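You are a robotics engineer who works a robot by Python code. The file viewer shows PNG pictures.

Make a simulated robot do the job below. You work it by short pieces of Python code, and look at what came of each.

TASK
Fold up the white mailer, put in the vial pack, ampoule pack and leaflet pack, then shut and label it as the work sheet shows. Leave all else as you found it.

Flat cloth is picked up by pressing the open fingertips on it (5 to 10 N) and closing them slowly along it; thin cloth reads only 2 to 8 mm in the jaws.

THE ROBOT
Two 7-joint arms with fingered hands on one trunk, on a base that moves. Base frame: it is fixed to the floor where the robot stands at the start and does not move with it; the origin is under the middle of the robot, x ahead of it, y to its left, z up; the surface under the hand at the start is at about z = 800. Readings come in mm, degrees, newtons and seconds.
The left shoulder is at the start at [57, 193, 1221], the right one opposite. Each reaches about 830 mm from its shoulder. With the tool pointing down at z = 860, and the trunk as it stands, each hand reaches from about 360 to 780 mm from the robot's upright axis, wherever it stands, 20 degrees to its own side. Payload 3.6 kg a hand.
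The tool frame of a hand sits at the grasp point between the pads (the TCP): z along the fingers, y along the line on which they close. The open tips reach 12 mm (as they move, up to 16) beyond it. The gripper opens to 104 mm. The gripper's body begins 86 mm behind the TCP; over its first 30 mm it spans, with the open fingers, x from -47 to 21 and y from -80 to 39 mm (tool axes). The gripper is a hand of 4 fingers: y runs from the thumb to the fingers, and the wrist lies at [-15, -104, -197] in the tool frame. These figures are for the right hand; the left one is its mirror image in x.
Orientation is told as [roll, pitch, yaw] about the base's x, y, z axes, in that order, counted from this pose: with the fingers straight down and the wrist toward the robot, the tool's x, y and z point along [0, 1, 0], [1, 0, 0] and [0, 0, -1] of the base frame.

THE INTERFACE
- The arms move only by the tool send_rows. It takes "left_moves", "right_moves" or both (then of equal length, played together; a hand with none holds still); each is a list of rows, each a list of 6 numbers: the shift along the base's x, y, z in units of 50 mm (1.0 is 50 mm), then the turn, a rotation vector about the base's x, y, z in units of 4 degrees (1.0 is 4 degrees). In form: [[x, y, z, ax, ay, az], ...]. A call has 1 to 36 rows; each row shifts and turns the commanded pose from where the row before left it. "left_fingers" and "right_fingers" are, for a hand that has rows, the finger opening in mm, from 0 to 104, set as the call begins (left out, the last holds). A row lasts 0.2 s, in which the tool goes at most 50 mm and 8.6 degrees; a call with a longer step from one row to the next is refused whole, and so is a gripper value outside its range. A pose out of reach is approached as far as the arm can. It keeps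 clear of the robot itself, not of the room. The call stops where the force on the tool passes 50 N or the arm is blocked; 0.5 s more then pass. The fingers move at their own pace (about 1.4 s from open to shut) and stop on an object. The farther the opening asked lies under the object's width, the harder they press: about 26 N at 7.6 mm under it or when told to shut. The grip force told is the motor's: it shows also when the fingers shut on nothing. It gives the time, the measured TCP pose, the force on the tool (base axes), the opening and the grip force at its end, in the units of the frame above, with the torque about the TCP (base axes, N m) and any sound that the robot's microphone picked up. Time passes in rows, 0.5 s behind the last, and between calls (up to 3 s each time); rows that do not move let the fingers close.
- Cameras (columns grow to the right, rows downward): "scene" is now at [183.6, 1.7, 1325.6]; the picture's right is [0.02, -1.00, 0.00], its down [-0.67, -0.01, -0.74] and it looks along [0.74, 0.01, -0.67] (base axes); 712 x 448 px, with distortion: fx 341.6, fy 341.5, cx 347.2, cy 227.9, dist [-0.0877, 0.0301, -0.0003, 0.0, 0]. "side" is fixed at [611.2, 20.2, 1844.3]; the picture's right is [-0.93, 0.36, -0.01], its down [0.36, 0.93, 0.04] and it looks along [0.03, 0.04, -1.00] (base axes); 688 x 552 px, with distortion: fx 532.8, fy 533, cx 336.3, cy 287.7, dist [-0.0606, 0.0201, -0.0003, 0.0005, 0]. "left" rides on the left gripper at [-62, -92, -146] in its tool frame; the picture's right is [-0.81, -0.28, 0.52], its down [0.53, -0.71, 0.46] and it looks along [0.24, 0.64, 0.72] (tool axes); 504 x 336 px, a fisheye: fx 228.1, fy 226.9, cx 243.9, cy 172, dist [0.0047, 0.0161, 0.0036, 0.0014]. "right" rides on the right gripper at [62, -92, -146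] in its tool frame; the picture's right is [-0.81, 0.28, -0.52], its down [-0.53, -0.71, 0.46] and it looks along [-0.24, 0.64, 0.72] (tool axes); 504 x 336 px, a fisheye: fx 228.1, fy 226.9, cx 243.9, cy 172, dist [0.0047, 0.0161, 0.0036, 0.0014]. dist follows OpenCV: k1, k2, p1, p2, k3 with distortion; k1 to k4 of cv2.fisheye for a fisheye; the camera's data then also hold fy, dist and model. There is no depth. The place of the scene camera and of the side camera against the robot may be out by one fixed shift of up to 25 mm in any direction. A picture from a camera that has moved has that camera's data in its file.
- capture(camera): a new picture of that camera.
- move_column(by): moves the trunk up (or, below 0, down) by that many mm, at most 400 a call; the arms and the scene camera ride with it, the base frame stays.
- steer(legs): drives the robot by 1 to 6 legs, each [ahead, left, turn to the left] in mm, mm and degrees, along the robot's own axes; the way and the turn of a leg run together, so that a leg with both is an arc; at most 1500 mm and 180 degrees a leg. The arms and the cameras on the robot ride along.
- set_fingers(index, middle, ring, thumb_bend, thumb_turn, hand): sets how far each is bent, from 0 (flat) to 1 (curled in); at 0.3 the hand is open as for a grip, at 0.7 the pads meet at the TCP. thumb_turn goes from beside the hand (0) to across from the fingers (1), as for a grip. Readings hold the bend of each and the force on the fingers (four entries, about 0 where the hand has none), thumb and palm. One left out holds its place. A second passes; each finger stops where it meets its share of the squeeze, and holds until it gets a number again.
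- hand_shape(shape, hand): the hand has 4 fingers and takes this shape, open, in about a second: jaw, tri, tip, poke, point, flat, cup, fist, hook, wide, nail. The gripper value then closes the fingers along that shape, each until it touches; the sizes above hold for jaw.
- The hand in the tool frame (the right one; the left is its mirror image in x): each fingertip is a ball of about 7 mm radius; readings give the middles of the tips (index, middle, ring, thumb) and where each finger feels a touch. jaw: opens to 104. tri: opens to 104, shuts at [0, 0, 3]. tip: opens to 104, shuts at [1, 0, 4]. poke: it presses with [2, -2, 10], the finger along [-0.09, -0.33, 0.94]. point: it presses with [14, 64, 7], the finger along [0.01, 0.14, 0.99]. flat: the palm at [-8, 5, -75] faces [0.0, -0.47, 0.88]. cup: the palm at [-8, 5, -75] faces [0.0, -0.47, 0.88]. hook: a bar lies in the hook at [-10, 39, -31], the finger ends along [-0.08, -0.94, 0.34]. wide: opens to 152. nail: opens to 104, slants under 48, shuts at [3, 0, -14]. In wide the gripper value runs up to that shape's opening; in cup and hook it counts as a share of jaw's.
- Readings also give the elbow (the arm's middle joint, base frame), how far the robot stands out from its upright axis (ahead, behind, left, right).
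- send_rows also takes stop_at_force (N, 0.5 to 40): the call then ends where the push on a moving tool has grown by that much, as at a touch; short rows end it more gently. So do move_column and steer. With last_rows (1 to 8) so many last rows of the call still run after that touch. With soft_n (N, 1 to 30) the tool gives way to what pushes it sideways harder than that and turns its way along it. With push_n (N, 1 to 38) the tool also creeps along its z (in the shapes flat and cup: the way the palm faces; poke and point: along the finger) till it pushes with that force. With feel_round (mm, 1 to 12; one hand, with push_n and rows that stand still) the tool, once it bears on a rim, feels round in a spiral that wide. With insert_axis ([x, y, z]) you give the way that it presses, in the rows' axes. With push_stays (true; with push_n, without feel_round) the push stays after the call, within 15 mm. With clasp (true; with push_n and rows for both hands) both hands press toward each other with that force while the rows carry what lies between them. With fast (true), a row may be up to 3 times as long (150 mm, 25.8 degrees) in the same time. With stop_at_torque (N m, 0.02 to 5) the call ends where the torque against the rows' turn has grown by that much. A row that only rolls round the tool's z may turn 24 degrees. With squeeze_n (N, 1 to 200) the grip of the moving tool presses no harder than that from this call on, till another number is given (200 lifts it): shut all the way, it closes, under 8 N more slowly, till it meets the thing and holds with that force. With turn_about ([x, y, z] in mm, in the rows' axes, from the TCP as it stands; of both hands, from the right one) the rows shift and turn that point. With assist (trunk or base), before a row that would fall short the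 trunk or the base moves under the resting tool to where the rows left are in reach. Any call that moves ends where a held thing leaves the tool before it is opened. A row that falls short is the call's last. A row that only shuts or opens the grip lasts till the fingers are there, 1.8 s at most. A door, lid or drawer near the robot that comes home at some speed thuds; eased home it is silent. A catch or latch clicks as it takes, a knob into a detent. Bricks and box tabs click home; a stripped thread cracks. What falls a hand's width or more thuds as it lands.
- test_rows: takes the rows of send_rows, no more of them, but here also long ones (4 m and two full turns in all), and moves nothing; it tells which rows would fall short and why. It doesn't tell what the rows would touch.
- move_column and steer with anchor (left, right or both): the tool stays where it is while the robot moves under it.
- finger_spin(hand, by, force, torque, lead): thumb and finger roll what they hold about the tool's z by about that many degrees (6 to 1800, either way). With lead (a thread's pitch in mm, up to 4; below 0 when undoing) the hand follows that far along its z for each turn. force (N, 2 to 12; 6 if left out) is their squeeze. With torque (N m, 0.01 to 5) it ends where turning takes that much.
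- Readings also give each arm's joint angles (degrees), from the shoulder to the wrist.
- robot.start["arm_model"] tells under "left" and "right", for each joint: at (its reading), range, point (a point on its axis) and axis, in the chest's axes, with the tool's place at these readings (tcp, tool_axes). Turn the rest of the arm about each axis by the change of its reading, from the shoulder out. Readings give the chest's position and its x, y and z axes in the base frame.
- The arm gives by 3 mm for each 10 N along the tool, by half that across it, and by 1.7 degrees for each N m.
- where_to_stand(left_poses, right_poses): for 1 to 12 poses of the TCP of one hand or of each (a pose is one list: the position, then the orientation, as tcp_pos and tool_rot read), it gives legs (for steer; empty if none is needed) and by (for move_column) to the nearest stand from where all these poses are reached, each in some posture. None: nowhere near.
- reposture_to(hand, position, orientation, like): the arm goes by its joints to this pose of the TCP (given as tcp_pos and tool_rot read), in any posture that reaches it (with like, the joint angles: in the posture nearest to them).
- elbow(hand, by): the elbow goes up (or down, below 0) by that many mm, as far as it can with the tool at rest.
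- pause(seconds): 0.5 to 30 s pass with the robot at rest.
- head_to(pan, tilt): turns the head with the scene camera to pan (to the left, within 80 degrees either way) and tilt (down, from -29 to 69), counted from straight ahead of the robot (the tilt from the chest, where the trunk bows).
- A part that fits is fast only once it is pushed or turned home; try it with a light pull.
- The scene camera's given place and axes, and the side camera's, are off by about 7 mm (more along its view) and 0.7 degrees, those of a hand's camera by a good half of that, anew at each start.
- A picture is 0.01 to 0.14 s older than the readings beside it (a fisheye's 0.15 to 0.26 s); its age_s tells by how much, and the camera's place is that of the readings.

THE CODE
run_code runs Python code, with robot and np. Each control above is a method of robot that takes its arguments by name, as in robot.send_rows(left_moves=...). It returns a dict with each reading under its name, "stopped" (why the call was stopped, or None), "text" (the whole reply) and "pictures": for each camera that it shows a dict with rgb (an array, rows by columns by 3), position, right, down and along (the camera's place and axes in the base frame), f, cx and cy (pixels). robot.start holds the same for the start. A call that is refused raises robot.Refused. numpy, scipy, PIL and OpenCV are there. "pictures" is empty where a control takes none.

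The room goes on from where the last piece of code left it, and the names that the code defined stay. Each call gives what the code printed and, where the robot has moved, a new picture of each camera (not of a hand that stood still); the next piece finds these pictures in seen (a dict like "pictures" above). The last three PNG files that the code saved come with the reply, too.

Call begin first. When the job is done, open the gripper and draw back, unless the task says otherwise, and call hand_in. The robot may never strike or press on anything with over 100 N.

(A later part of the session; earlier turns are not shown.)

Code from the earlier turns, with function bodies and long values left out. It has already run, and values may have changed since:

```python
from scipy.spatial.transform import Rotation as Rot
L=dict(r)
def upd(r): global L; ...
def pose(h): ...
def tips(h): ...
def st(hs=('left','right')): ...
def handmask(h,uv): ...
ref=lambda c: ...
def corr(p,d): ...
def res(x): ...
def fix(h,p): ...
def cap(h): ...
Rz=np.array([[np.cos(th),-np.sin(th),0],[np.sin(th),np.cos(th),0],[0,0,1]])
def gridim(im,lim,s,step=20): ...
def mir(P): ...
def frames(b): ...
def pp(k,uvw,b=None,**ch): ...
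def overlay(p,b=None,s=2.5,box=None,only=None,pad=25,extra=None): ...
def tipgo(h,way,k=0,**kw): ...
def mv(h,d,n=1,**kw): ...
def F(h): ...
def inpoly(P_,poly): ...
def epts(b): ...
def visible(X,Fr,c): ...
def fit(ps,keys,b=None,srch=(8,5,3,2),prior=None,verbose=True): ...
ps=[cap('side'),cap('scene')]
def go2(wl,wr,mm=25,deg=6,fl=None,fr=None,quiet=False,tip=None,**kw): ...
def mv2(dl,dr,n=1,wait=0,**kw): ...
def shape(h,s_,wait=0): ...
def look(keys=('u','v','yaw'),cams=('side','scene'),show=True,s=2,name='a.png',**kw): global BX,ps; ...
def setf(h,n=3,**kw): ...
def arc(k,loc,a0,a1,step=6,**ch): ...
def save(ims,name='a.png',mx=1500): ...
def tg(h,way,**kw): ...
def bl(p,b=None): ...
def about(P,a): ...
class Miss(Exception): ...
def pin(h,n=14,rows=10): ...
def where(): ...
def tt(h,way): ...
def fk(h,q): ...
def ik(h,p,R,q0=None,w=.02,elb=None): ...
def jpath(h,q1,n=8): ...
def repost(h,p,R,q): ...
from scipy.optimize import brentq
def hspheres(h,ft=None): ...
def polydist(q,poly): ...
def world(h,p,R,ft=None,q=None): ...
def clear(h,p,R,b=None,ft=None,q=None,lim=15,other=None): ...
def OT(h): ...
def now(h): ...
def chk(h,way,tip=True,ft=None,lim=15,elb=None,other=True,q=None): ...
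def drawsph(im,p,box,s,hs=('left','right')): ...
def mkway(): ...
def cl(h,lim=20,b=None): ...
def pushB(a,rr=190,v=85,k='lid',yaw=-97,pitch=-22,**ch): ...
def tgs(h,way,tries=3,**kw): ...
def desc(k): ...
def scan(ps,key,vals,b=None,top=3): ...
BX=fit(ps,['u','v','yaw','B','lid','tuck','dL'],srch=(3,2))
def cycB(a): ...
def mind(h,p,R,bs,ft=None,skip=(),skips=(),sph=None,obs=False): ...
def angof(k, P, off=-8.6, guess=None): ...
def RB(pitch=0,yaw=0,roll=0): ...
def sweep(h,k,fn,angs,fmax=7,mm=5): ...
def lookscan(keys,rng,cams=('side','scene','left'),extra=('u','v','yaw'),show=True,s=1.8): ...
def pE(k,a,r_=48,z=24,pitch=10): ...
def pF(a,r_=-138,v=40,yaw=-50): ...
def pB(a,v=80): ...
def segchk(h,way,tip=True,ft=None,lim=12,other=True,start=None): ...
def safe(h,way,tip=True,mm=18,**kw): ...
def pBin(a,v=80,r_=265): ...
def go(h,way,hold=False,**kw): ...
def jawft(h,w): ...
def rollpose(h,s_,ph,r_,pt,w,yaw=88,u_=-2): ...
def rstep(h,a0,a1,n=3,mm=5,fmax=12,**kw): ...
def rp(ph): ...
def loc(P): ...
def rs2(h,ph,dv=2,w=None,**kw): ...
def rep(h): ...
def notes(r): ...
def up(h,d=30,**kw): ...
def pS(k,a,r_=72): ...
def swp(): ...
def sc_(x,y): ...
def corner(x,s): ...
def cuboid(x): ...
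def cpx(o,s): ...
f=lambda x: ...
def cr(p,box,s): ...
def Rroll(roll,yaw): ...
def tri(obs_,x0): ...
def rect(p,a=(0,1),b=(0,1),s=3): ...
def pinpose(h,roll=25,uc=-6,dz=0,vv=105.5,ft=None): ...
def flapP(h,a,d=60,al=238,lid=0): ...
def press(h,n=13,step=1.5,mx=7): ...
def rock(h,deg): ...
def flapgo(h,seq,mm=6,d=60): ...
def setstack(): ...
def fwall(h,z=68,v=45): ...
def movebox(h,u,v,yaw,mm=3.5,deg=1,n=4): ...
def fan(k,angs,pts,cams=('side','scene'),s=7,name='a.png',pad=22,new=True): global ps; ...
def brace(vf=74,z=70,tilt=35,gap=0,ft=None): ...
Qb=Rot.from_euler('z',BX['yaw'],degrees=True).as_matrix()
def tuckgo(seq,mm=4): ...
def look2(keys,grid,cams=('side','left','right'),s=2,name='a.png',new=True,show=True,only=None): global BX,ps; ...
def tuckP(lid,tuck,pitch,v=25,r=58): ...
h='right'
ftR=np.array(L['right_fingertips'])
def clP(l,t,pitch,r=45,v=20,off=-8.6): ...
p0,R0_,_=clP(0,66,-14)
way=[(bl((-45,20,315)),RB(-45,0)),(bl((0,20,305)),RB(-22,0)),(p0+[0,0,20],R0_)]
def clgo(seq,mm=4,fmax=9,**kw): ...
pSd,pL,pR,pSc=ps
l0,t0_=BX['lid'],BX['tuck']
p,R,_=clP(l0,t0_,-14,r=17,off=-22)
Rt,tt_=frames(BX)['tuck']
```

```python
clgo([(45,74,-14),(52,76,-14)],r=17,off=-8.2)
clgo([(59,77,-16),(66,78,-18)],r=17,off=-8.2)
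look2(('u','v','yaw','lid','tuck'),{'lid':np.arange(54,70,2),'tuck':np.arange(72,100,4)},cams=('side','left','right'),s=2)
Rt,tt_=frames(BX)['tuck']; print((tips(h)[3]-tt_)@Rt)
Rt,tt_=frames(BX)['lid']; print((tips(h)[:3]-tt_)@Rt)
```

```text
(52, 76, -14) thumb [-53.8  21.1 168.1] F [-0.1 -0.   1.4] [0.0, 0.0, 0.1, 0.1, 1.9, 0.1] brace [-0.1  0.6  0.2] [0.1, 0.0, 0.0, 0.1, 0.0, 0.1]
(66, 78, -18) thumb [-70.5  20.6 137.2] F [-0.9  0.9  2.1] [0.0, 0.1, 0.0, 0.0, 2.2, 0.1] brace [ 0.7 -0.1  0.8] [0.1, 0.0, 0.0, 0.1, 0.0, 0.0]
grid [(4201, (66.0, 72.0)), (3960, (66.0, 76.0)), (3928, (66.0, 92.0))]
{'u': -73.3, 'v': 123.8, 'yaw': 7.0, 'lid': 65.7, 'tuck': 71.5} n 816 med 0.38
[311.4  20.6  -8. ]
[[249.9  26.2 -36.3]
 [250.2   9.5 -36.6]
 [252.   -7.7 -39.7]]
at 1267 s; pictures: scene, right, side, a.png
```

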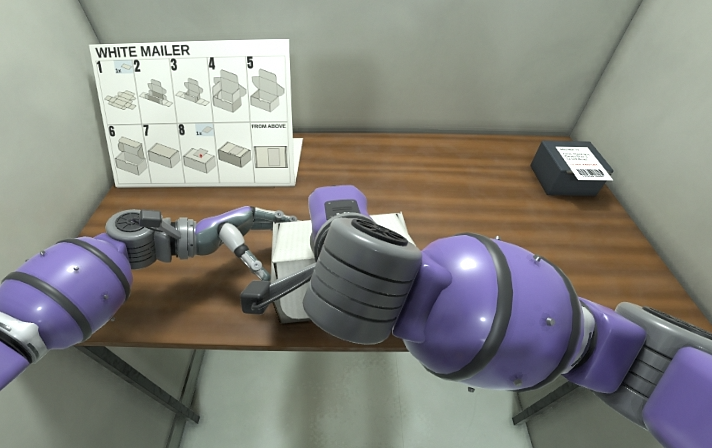

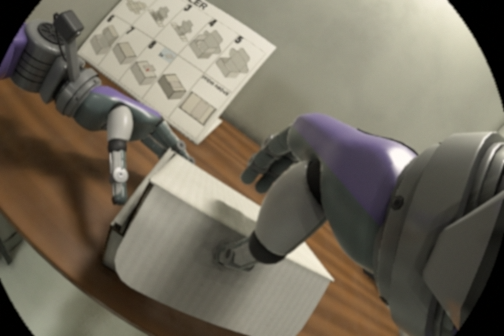

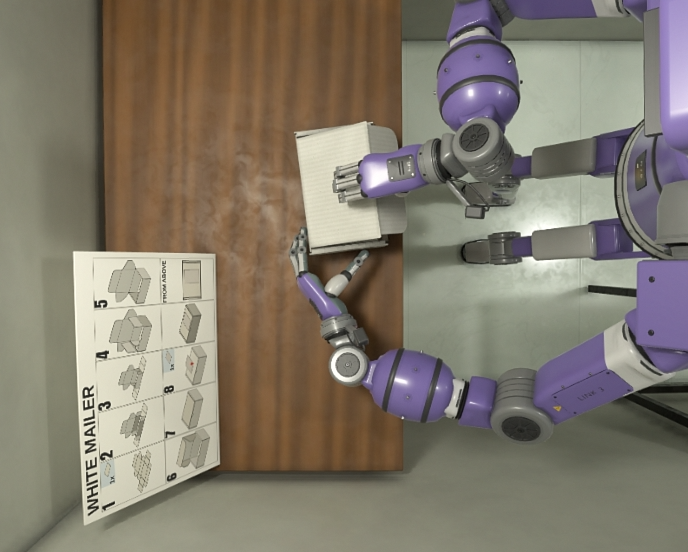

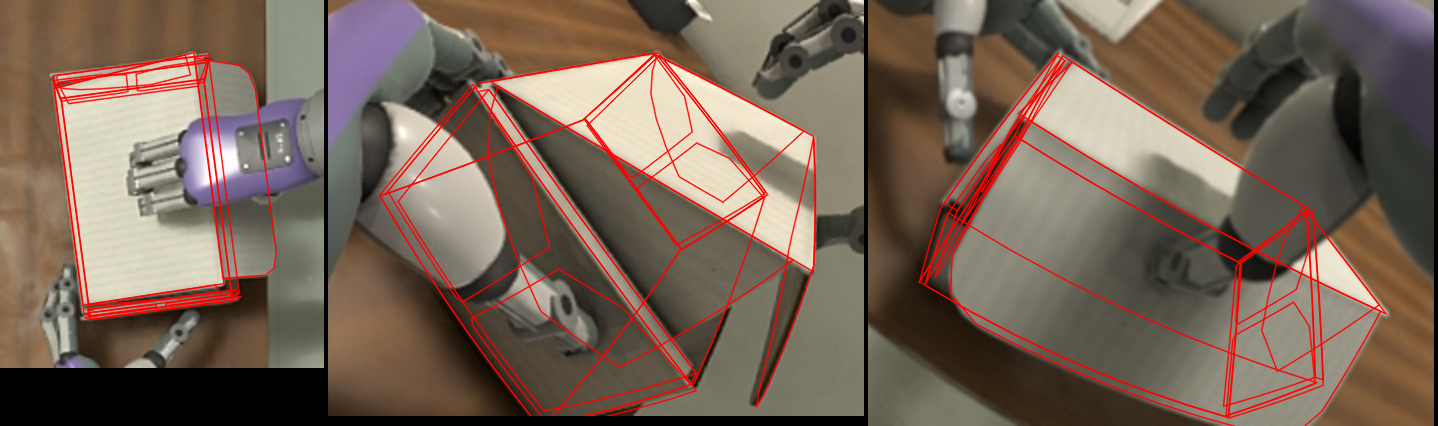

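```python
clgo([(72,73,-21),(79,73,-24)],r=18,off=-8)
look2(('lid','tuck'),{'lid':np.arange(72,84,2),'tuck':np.arange(66,82,4)},cams=('side','left','right'),show=False)
clgo([(70,71,-21),(60,70,-18),(50,68,-15),(42,66,-14),(35,66,-14)],r=18,off=-8.5)
look2(('u','v','yaw','lid','tuck'),{'lid':np.arange(34,56,2),'tuck':np.arange(62,76,4)},cams=('side','left','right'),s=2)
```

```text
(79, 73, -24) thumb [-77.4  20.7 103.9] F [-0.9 -0.3  1.5] [0.0, 0.0, 0.1, 0.0, 1.5, 0.1] brace [-0.8  0.2  1.2] [0.0, 0.0, 0.0, 0.1, 0.1, 0.1]
grid [(4237, (78.0, 70.0)), (4206, (78.0, 66.0)), (4056, (78.0, 74.0))]
{'lid': 78.3, 'tuck': 67.8} n 788 med 0.37
(35, 66, -14) thumb [-25.   19.1 202.7] F [-0.3  0.  -0.6] [0.0, 0.0, 0.0, 0.1, 0.1, 0.0] brace [-0.8  0.1 -0.1] [0.1, 0.0, 0.1, 0.0, 0.0, 0.0]
grid [(2842, (52.0, 62.0)), (2820, (54.0, 62.0)), (2789, (52.0, 66.0))]
{'u': -75.7, 'v': 122.6, 'yaw': 7.6, 'lid': 52.9, 'tuck': 60.0} n 607 med 0.58
at 1276 s; pictures: scene, right, side, a.png
```

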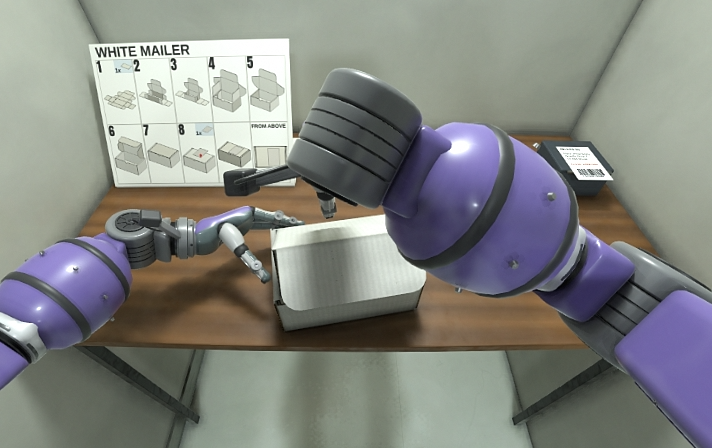

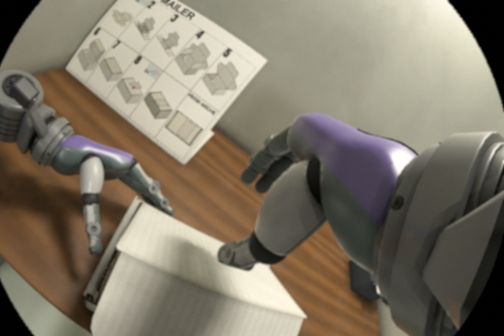

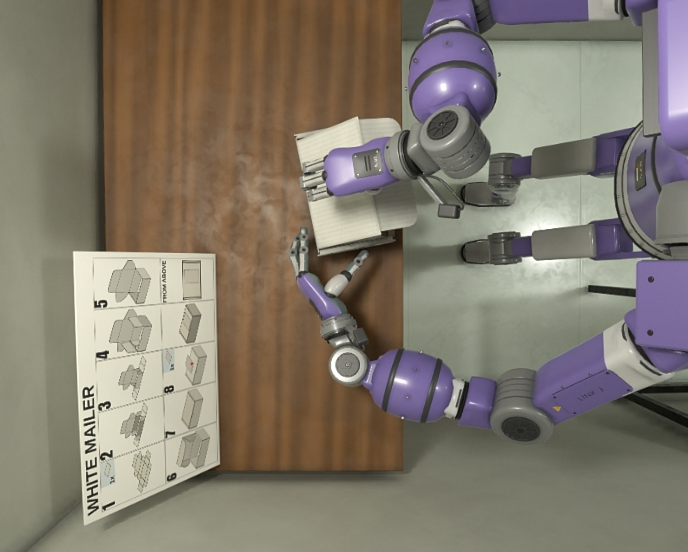

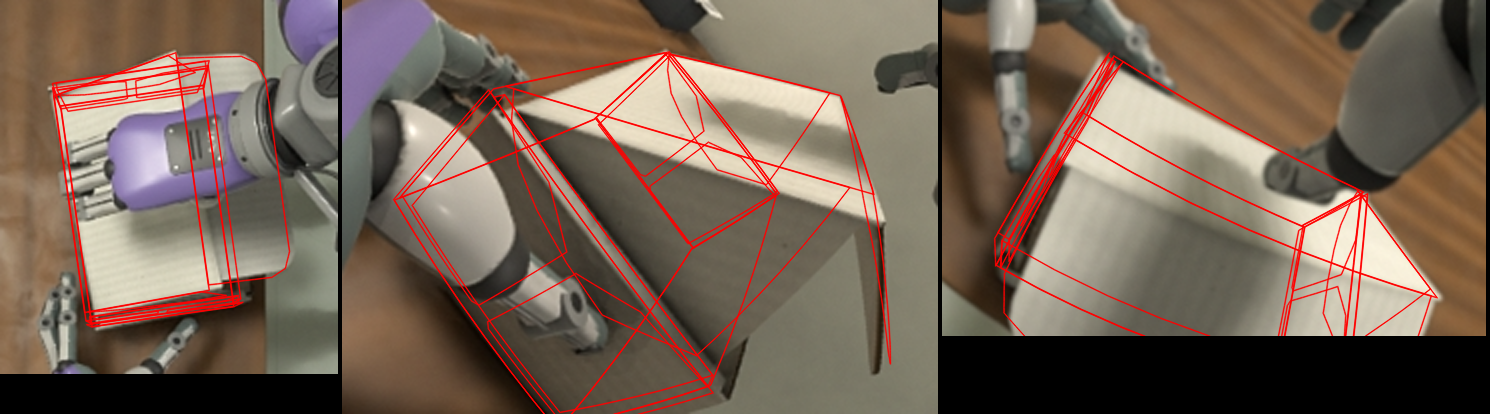

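```python
BX.update(u=-78,v=124,yaw=10,lid=52,tuck=66)
look2(('u','v','yaw','lid','tuck'),{'u':(-82,-79,-76),'yaw':(9,10.5,12),'lid':(49,52,55)},cams=('side','left','right','scene'),s=2,show=False)
look2(('u','v','yaw','lid','tuck'),{'v':(122,125,128),'tuck':(62,65,68)},new=False,s=2)
print(loc(tips('left')))
```

```text
grid [(5110, (-79.0, 12.0, 55.0)), (5028, (-79.0, 10.5, 55.0)), (5022, (-76.0, 10.5, 55.0))]
{'u': -79.4, 'v': 122.4, 'yaw': 11.2, 'lid': 53.7, 'tuck': 66.3} n 962 med 0.44
grid [(5610, (122.0, 65.0)), (5573, (122.0, 68.0)), (5543, (122.0, 62.0))]
{'u': -79.4, 'v': 121.8, 'yaw': 11.1, 'lid': 53.7, 'tuck': 64.9} n 965 med 0.49
[[ 89.8  58.5  69.6]
 [ 92.2  62.6  53.9]
 [ 96.8  69.9  39.6]
 [ -8.8 123.   70.1]]
at 1276 s; pictures: a.png
```

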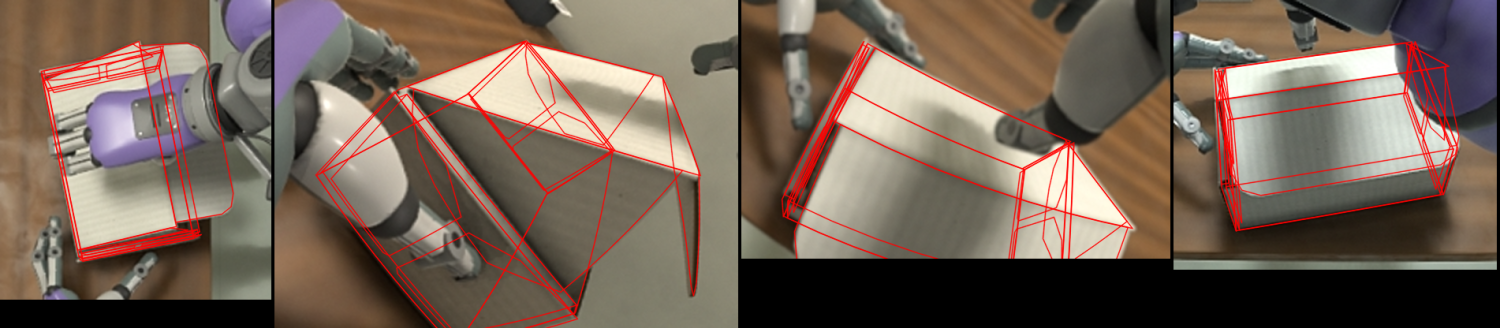

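```python
Qb=Rot.from_euler('z',BX['yaw'],degrees=True).as_matrix()
p,R=brace(58,66,20,gap=0.5)
go('left',[(p+Qb@[3,2,0],R)],mm=4,deg=2,quiet=True); d=np.array([78.8,0,0])-[loc(tips('left'))[0,0],0,0]; d[1]=118.8-loc(tips('left'))[3,1]
mv('left',Qb@d,2); upd(robot.pause(seconds=.5)); print(loc(tips('left')),L['left_finger forces'])
h='right'; oth=now('left'); q=np.array(L['right_joint angles'],float)
for l,t,pi in ((53,65,-18),(53,75,-16),(53,85,-14),(53,95,-13),(53,102,-12),(53,108,-12),(57,108,-15),(61,108,-19),(66,107,-23)):
    p,R,b=clP(l,t,pi,r=45,v=30,off=-8); q,e=ik(h,p,R,q); bb={**BX,**b}; Rl,tl=frames(bb)['lid']
    print(l,t,q.round(),round(e,1),'fing',((p+R@ftR[0]-tl)@Rl).round(),'tip',loc(pp('tuck',(373.3,0,-1.3),bb)).round(1)[[0,2]],clear(h,p,R,bb,ftR,q,14,oth))
```

```text
[[ 78.2  55.7  65.2]
 [ 80.4  60.1  49.8]
 [ 84.8  67.5  35.5]
 [-23.1 117.5  66.7]] [0.8, 0.1, 0.1, 0.0, 0.2, 0.0]
53 65 [ 68.  23. -67. 132.   2. -99.  63.] 0.0 fing [277.  36. -24.] tip [-108.1  134.8] tuck:thT=-1
53 75 [ 68.  22. -66. 130.   4. -98.  63.] 0.0 fing [268.  36. -18.] tip [-100.8  122.9] tuck:thT=-1 lid:idxT=10
53 85 [ 68.  22. -66. 128.   6. -98.  62.] 0.0 fing [258.  37. -14.] tip [-91.6 112.5] tuck:thT=-1 lid:idxT=5
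53 95 [ 68.  22. -65. 126.   7. -96.  62.] 0.0 fing [249.  36. -12.] tip [-80.7 103.9] tuck:thT=-1 lid:idxT=3
53 102 [ 68.  22. -65. 125.   8. -96.  61.] 0.0 fing [243.  36. -11.] tip [-72.3  99. ] tuck:thT=-1 lid:idxT=2
53 108 [ 68.  21. -65. 124.   8. -95.  61.] 0.0 fing [238.  36. -11.] tip [-64.6  95.7] tuck:thT=-1 lid:idxT=3
57 108 [ 66.  23. -67. 125.   3. -93.  63.] 0.0 fing [237.  36. -10.] tip [-64.8  86.2] tuck:thT=-1 lid:idxT=2
61 108 [ 64.  24. -70. 126.  -3. -90.  65.] 0.0 fing [237.  36. -10.] tip [-64.3  76.8] tuck:thT=-1 lid:idxT=2
66 107 [ 62.  26. -73. 127. -10. -87.  67.] 0.0 fing [237.  37.  -9.] tip [-64.2  65.2] tuck:thT=-1 lid:idxT=1 F:thT=5
at 1278 s; pictures: scene, left, side
```

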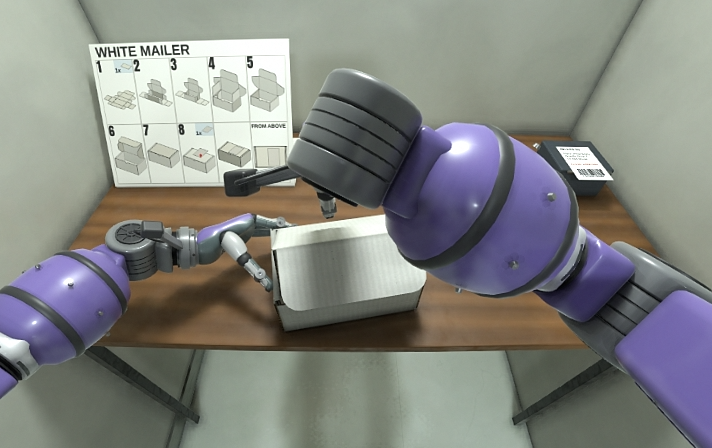

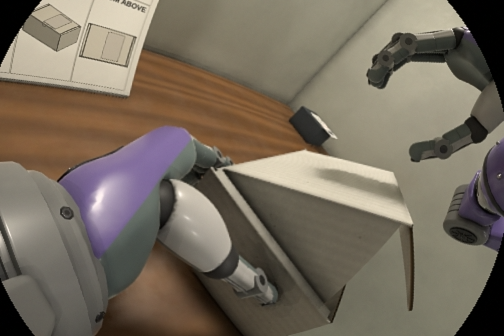

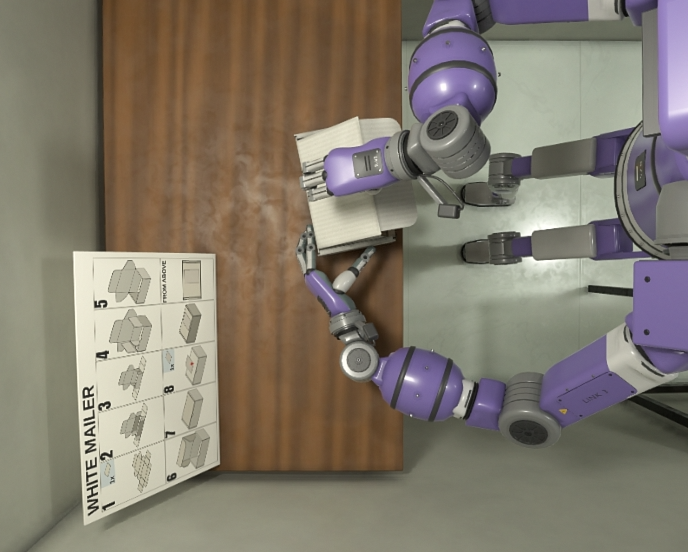

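```python
look2(('u','v','yaw','lid','tuck'),{'lid':(52,54)},cams=('side','left','right'),show=False)
Qb=Rot.from_euler('z',BX['yaw'],degrees=True).as_matrix()
p,R,_=clP(53.7,65,-18,r=47,v=30,off=-20)
safe(h,[(p+Qb@[8,0,35],R),(p,R)],tip=False,mm=10,deg=3)
clgo([(53.7,65,-18),(53,75,-17)],r=47,v=30,off=-8)
clgo([(52.5,85,-16),(52,95,-15)],r=45,v=30,off=-7.5)
def state(l,t,name='a.png',keys=('u','v','yaw','lid','tuck')):
    look2(keys,{'lid':np.arange(l-4,l+4.1,2),'tuck':np.arange(t-8,t+8.1,4)},cams=('side','left','right'),show=False)
    Rt,tt_=frames(BX)['tuck']; Rl,tl=frames(BX)['lid']
    print('thumb',((tips('right')[3]-tt_)@Rt).round(1),'idx',((tips('right')[0]-tl)@Rl).round(1),'tip',loc(pp('tuck',(373.3,0,-1.3))).round(1)[[0,2]])
    o=['F','tuck','lid']
    save([overlay(ps[1],s=4,only=o,box=(250,130,440,336)),cr(ps[1],(250,130,440,336),4),overlay(ps[2],s=3,only=o)],name,mx=2000)
state(53,95)
```

```text
grid [(4132, (54.0,)), (3910, (52.0,))]
{'u': -79.0, 'v': 121.9, 'yaw': 10.9, 'lid': 53.6, 'tuck': 65.8} n 772 med 0.32
right p [-137.7  142.6  181.5] rpy [ -0.2 -17.4  10.4] F [ 0.1 -0.4  1.2] w 59.3 ff [0.0, 0.0, 0.1, 0.1, 0.0, 0.1] j [68, 22, -67, 134, 3, -103, 63] elb [-292. -160.  211.] out [449.0, 354.0]
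(53, 75, -17) thumb [-81.7  31.2 150.9] F [-0.5 -1.1  1. ] [0.0, 0.1, 0.0, 0.1, 1.1, 0.0] brace [-0.3  0.2  0.2] [0.1, 0.0, 0.0, 0.1, 0.1, 0.1]
(52, 95, -15) thumb [-67.2  31.4 138.1] F [-4.2  1.   1.4] [0.0, 0.0, 0.0, 0.0, 3.1, 0.0] brace [2.7 0.8 0.1] [1.6, 0.4, 0.0, 0.0, 0.2, 0.1]
grid [(4276, (55.0, 87.0)), (4263, (55.0, 91.0)), (4064, (55.0, 95.0))]
{'u': -77.3, 'v': 122.7, 'yaw': 11.1, 'lid': 54.9, 'tuck': 85.0} n 780 med 0.34
thumb [334.6  31.2  -3.6] idx [251.3  36.2 -16.8] tip [-92.3 107.2]
at 1284 s; pictures: scene, right, side, a.png
```

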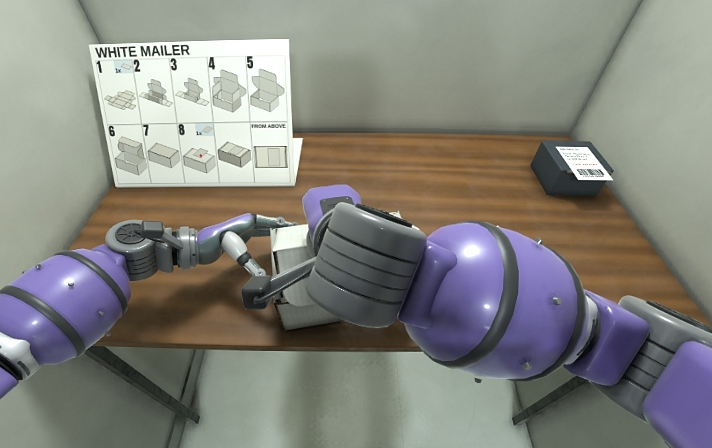

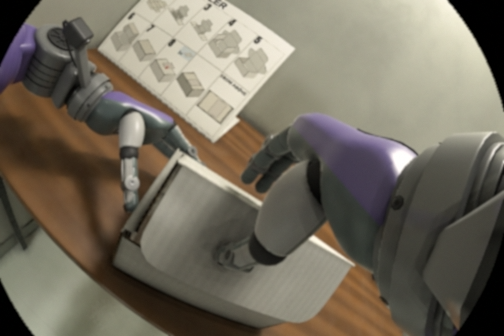

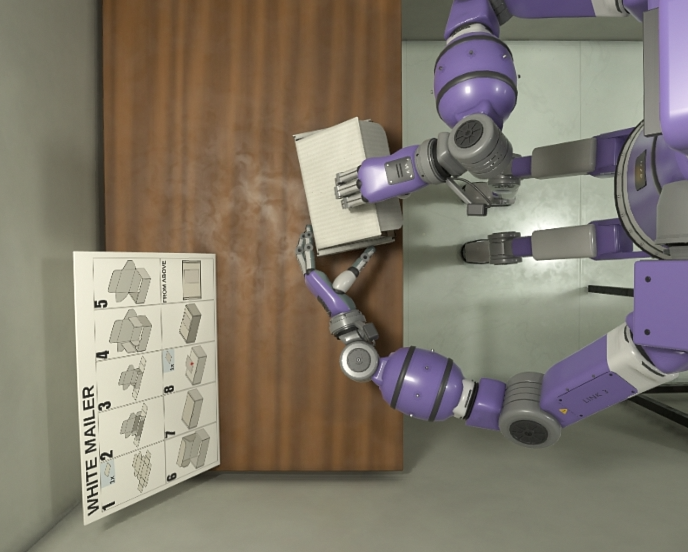

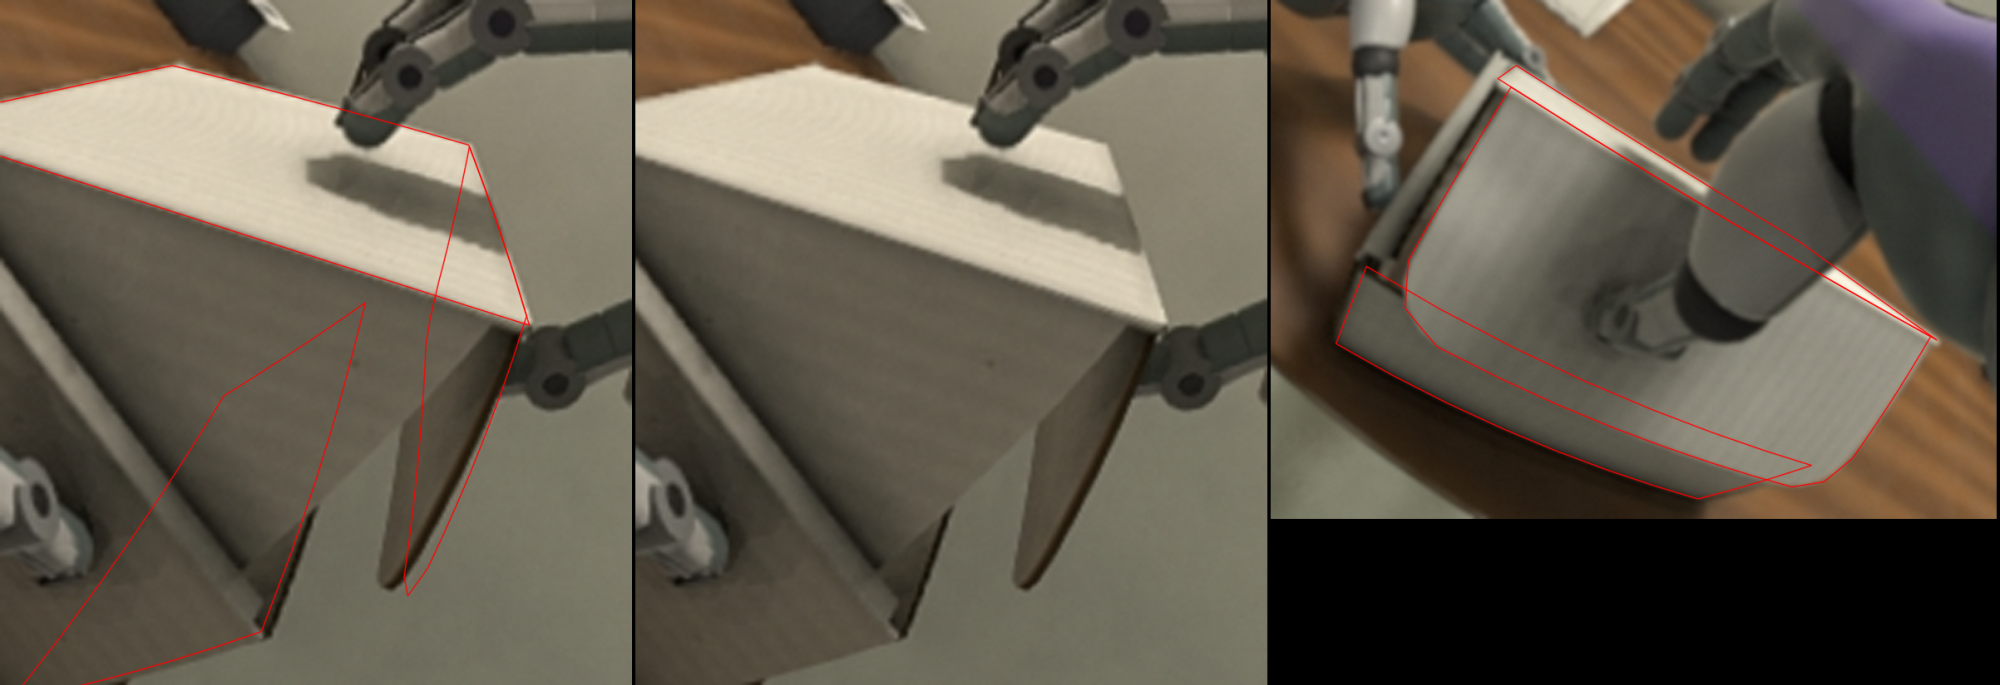

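```python
Qb=Rot.from_euler('z',BX['yaw'],degrees=True).as_matrix()
clgo([(53,96,-15),(52,103,-14)],r=40.5,v=31,off=-7.3)
def state(l,t,name='a.png'):
    BX['tuck']=t
    look2(('u','v','yaw','lid'),{'lid':np.arange(l-4,l+4.1,2)},cams=('side','left','right'),show=False)
    BX['tuck']=angof('tuck',tips('right')[3],off=-7.3,guess=t)[0]
    Rt,tt_=frames(BX)['tuck']; Rl,tl=frames(BX)['lid']
    print('tuck',BX['tuck'],'thumb',((tips('right')[3]-tt_)@Rt).round(1),'idx',((tips('right')[0]-tl)@Rl).round(1),'tip',loc(pp('tuck',(373.3,0,-1.3))).round(1)[[0,2]])
    o=['F','tuck','lid']; bx_=(280,200,400,320)
    save([overlay(ps[1],s=6,only=o,box=bx_),cr(ps[1],bx_,6),cr(ps[2],(100,170,330,336),3.5)],name,mx=2000)
state(53,103)
```

```text
(52, 103, -14) thumb [-59.2  31.5 139. ] F [-4.6 -1.1  1.5] [0.0, 0.1, 0.1, 0.0, 4.5, 0.0] brace [5.  0.2 0.6] [5.3, 0.0, 0.2, 0.0, 0.2, 0.0]
grid [(4205, (53.0,)), (4045, (51.0,)), (3796, (55.0,))]
{'u': -79.7, 'v': 123.6, 'yaw': 11.8, 'lid': 51.9} n 814 med 0.37
tuck 106.4 thumb [332.6  30.9  -7.3] idx [242.1  36.  -19.4] tip [-66.5  99.1]
at 1285 s; pictures: scene, right, side, a.png
```

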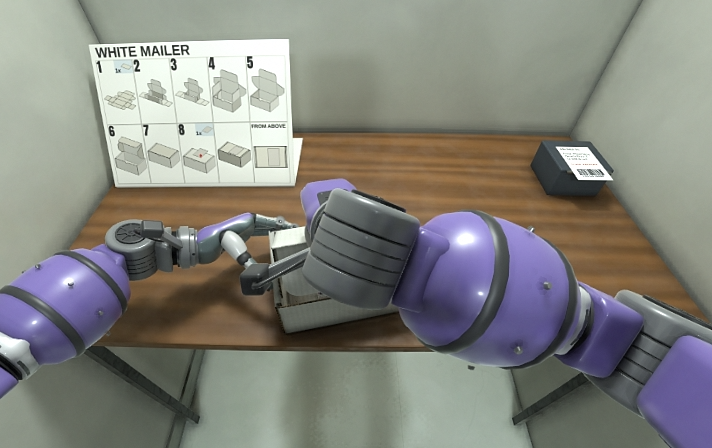

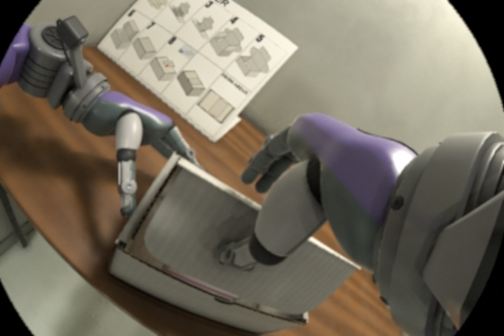

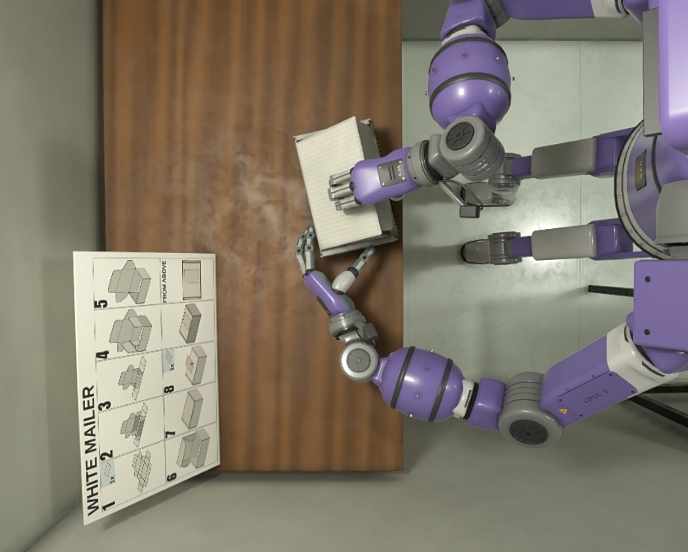

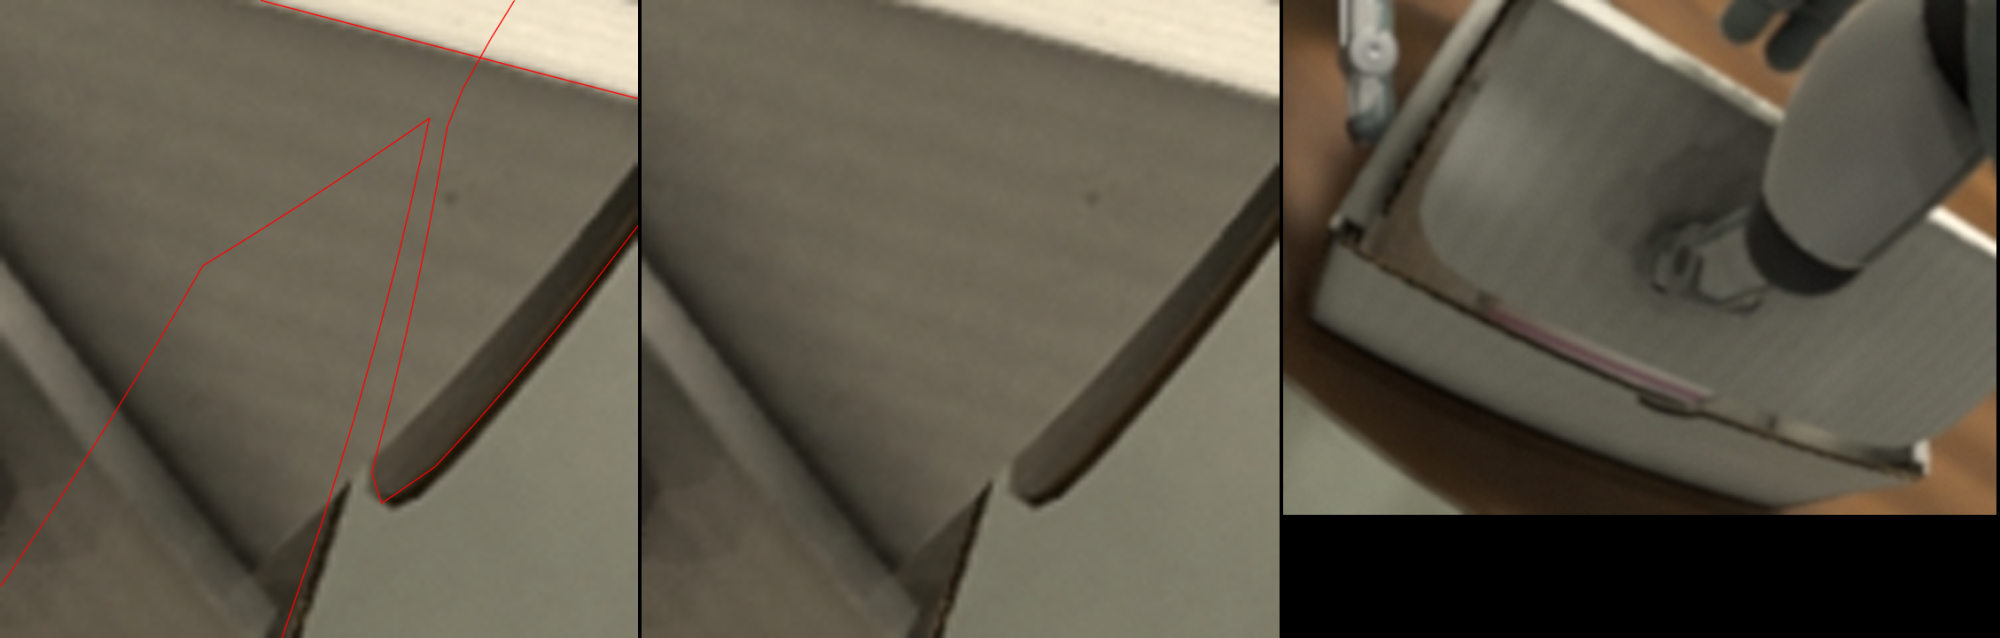

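```python
Qb=Rot.from_euler('z',BX['yaw'],degrees=True).as_matrix()
for l,t,pi in ((53.5,108,-7),(56,108.5,-9),(58.5,108.5,-11)):
    p,R,b=clP(l,t,pi,r=39,v=31,off=-7.3); Rl,tl=frames({**BX,**b})['lid']; print(((p+R@ftR[0]-tl)@Rl).round(1))
clgo([(53.5,108,-7),(55.5,108.5,-9)],r=39,v=31,off=-7.3,mm=2.5)
state(55,108)
```

```text
[234.   37.5 -12. ]
[233.2  37.5 -11.6]
[232.8  37.5 -11.1]
(55.5, 108.5, -9) thumb [-59.3  31.4 132.5] F [-3.8 -1.1  0.9] [0.0, 0.0, 0.0, 0.0, 3.7, 0.0] brace [ 4.7  0.6 -0.6] [4.5, 0.1, 0.0, 0.0, 0.2, 0.1]
grid [(4450, (55.0,)), (4262, (57.0,)), (4013, (53.0,))]
{'u': -81.4, 'v': 123.2, 'yaw': 12.5, 'lid': 55.1} n 846 med 0.35
tuck 109.2 thumb [331.1  32.1  -7.3] idx [232.8  36.8 -13.7] tip [-63.2  90.3]
at 1287 s; pictures: scene, right, side, a.png
```

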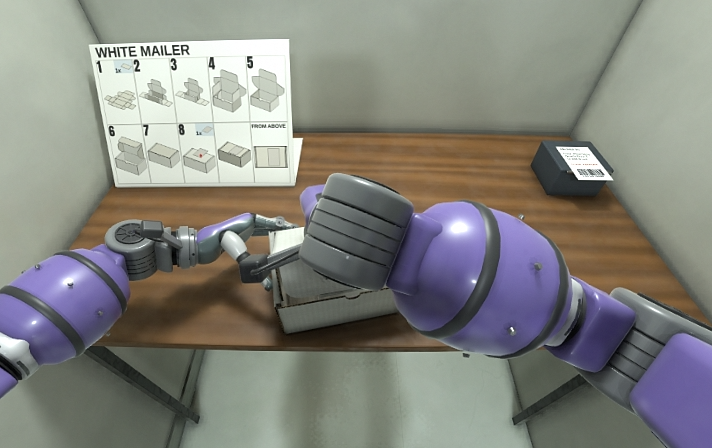

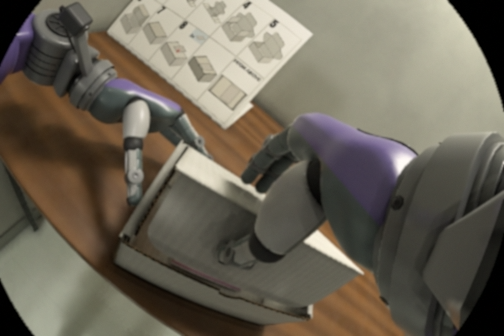

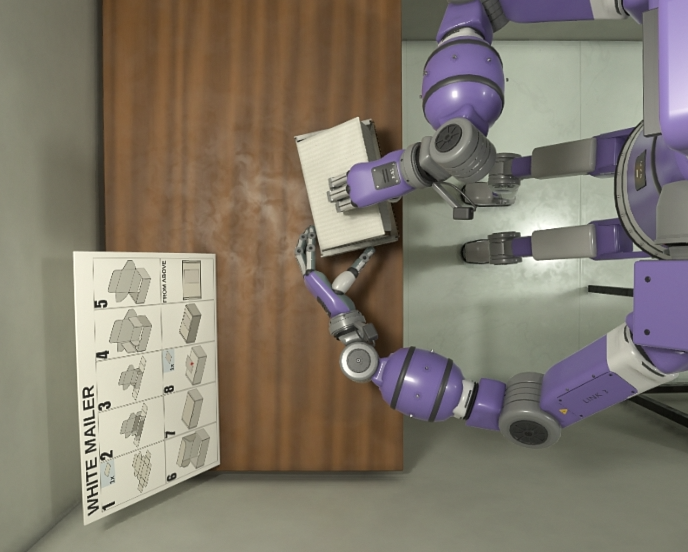

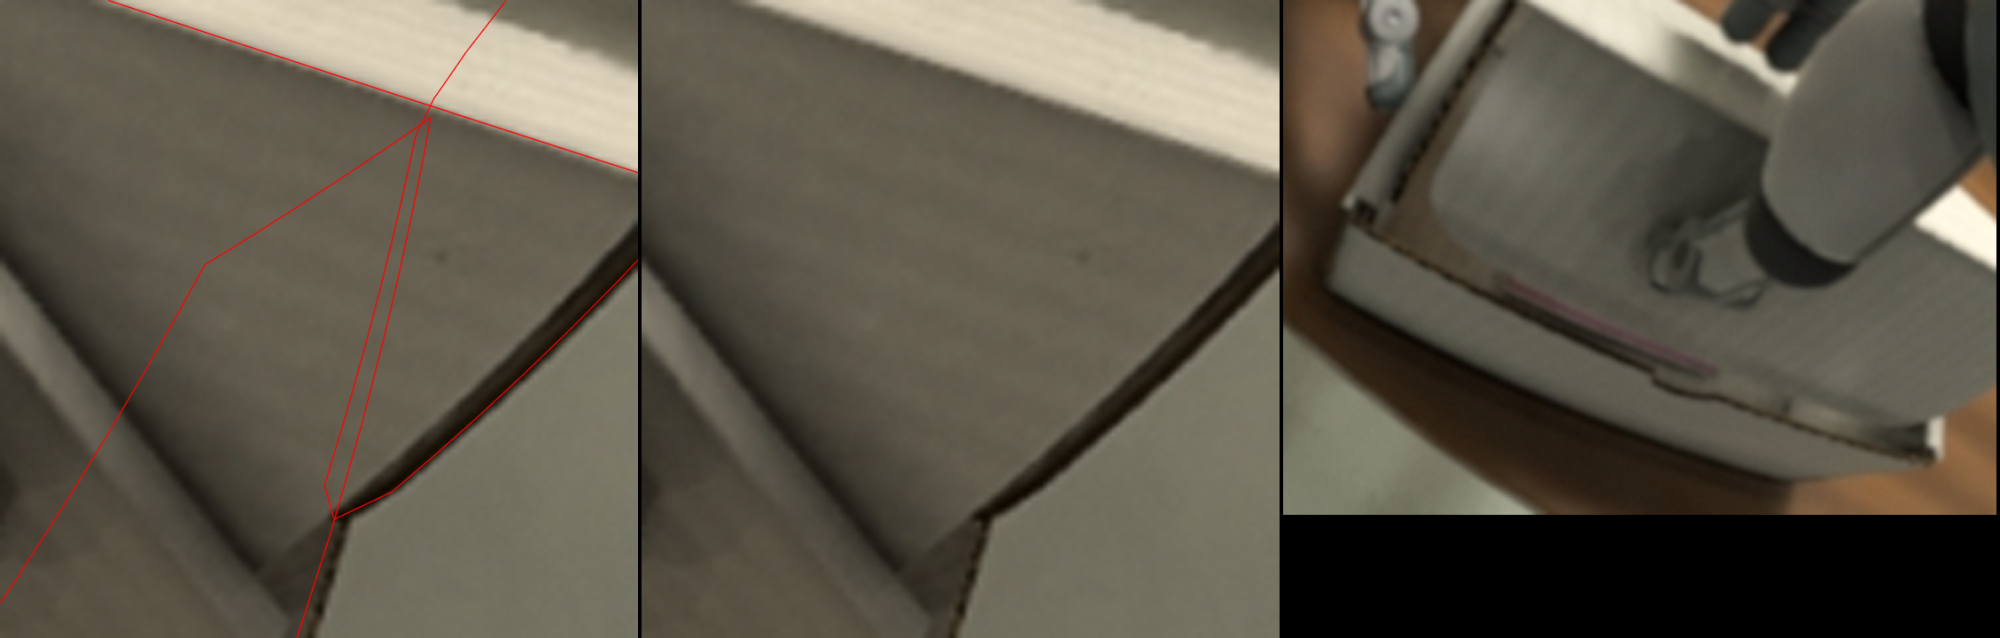

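```python
Qb=Rot.from_euler('z',BX['yaw'],degrees=True).as_matrix()
def pitchfor(l,t,r,off=-8.3):
    def f(pi):
        p,R,b=clP(l,t,pi,r=r,v=32,off=-7.3); Rl,tl=frames({**BX,**b})['lid']; return ((p+R@ftR[0]-tl)@Rl)[2]-off
    return brentq(f,-50,15)
seq=[(l,t,pitchfor(l,t,38,o)) for l,t,o in ((58,108.5,-11),(61,108,-9),(64,106.5,-8.3),(68,104,-8.3))]; print(seq)
clgo(seq,r=38,v=32,off=-7.3,mm=2.5)
state(68,104)
```

```text
[(58, 108.5, -9.394085021982608), (61, 108, -10.428973333219762), (64, 106.5, -12.84971307662522), (68, 104, -16.97630509567017)]
(68, 104, -16.97630509567017) thumb [-68.3  33.  102.9] F [-2.1 -0.7  0.9] [0.0, 0.0, 0.0, 0.0, 2.6, 0.0] brace [2.  2.1 1.1] [3.0, 0.1, 0.1, 0.0, 1.7, 0.0]
grid [(4546, (68.0,)), (4191, (66.0,)), (4185, (70.0,))]
{'u': -82.6, 'v': 123.3, 'yaw': 12.2, 'lid': 67.9} n 858 med 0.46
tuck 104.2 thumb [332.2  32.4  -7.3] idx [232.   38.7  -7.6] tip [-67.3  61.4]
at 1291 s; pictures: scene, right, left, side, a.png
```

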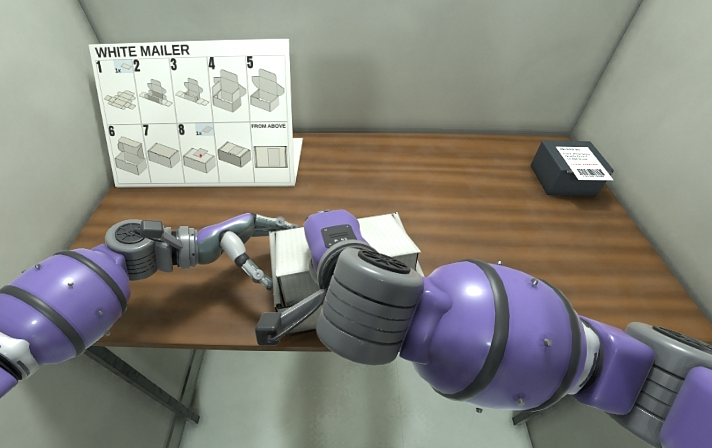

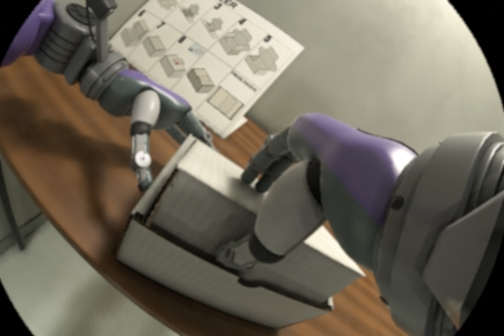

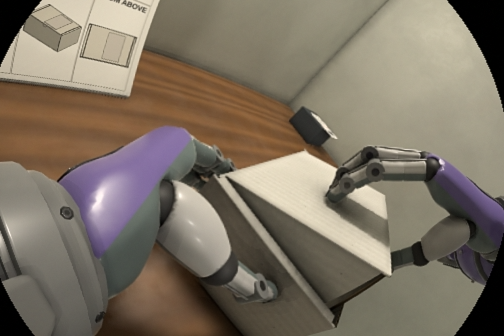

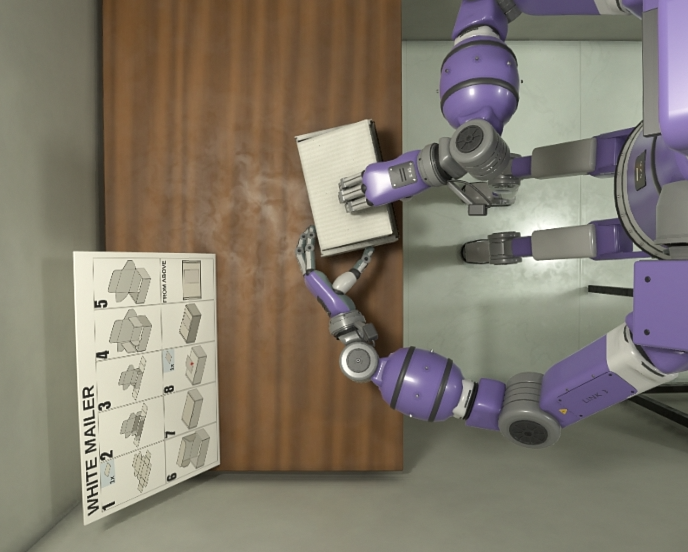

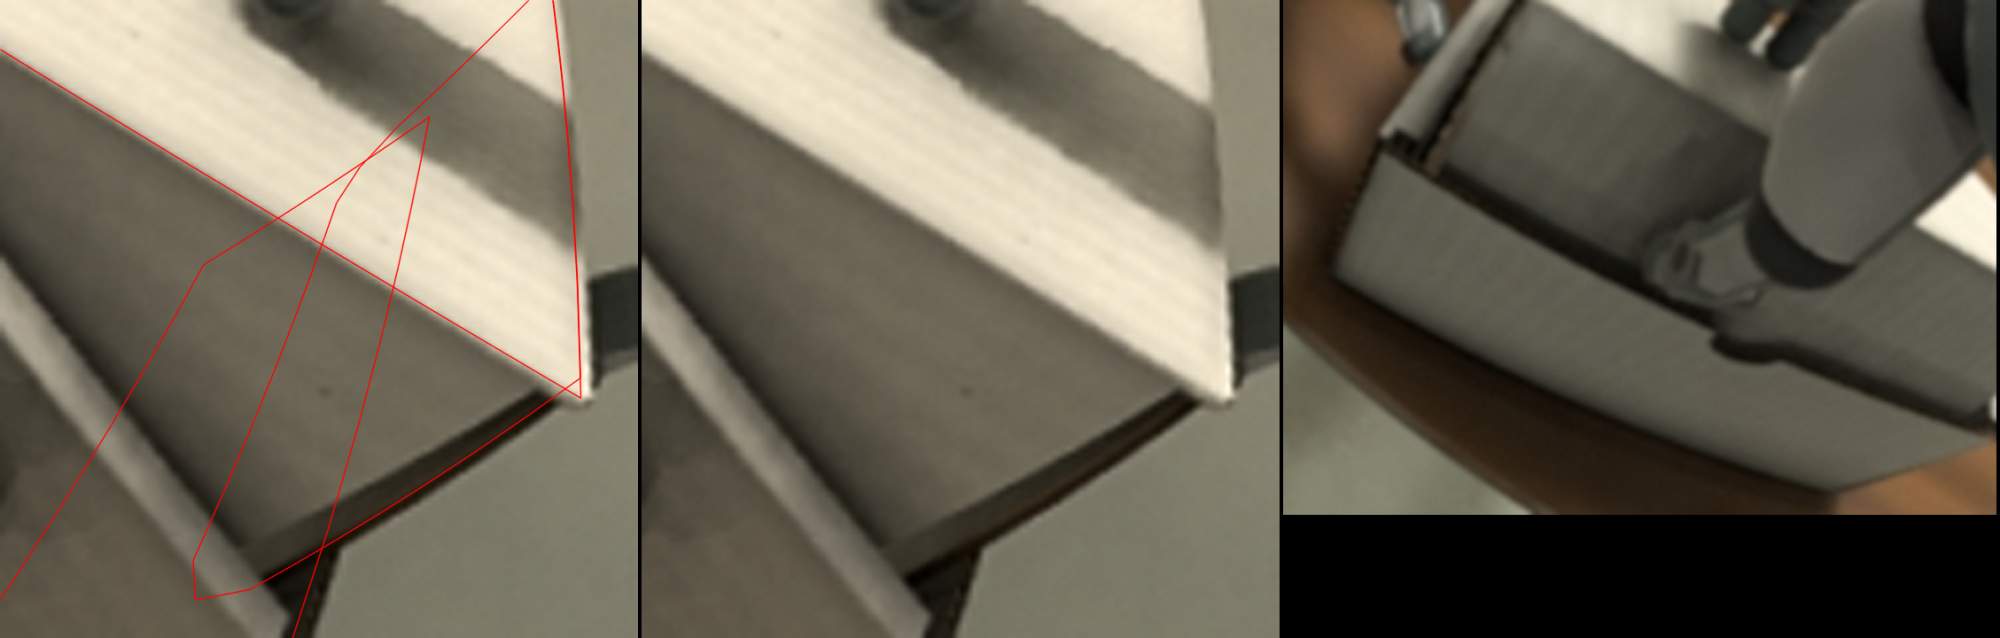

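```python
Qb=Rot.from_euler('z',BX['yaw'],degrees=True).as_matrix()
def lidP(l,s=272,v=14,off=-8.3,pitch=-17):
    R=RB(pitch,0); return pp('lid',(s,v,off),lid=l)-R@ftR[1],R
go(h,[lidP(68,245,21,-9.5),lidP(68,272,12,-9.5)],mm=4,quiet=True); st(h)
for ls in ((72,76,80),(83,86),(88,90)):
    r=go(h,[lidP(l,v=12) for l in ls],mm=2.5,quiet=True,stop_at_force=7)
    print(ls,loc(tips(h)[1]).round(1),(Qb.T@F(h)).round(1),L['right_finger forces'],L['left_finger forces'])
    if r['stopped']: break
BX.update(lid=89,tuck=91)
look2(('u','v','yaw','lid'),{'lid':np.arange(82,93,2)},cams=('side','left','right'),s=2.5,only=['F','lid','sL','sR'])
```

```text
right p [-153.2  130.5  134.9] rpy [ -0.3 -17.4  12.3] F [-0.1  0.6 -0.2] w 59.9 ff [0.1, 0.0, 0.0, 0.0, 0.0, 0.0] j [63, 28, -71, 135, -3, -95, 65] elb [-322. -191.  198.] out [449.0, 380.0]
(72, 76, 80) [-40.5  12.2 116. ] [ 0.3 -0.8  1. ] [0.1, 1.0, 0.0, 0.0, 0.0, 0.0] [0.0, 0.1, 0.0, 0.1, 0.7, 0.0]
(83, 86) [-41.9  13.  106.7] [0.2 0.1 1.3] [0.1, 1.4, 0.0, 0.0, 0.0, 0.0] [0.1, 0.0, 0.0, 0.1, 0.7, 0.1]
(88, 90) [-43.9  10.7  97.1] [0.9 1.6 1. ] [0.1, 0.7, 0.0, 0.1, 0.0, 0.0] [0.0, 0.0, 0.1, 0.0, 0.7, 0.0]
grid [(4155, (92.0,)), (4129, (90.0,)), (3893, (88.0,))]
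{'u': -85.1, 'v': 121.0, 'yaw': 12.9, 'lid': 91.7} n 863 med 0.35
at 1304 s; pictures: scene, right, side, a.png
```

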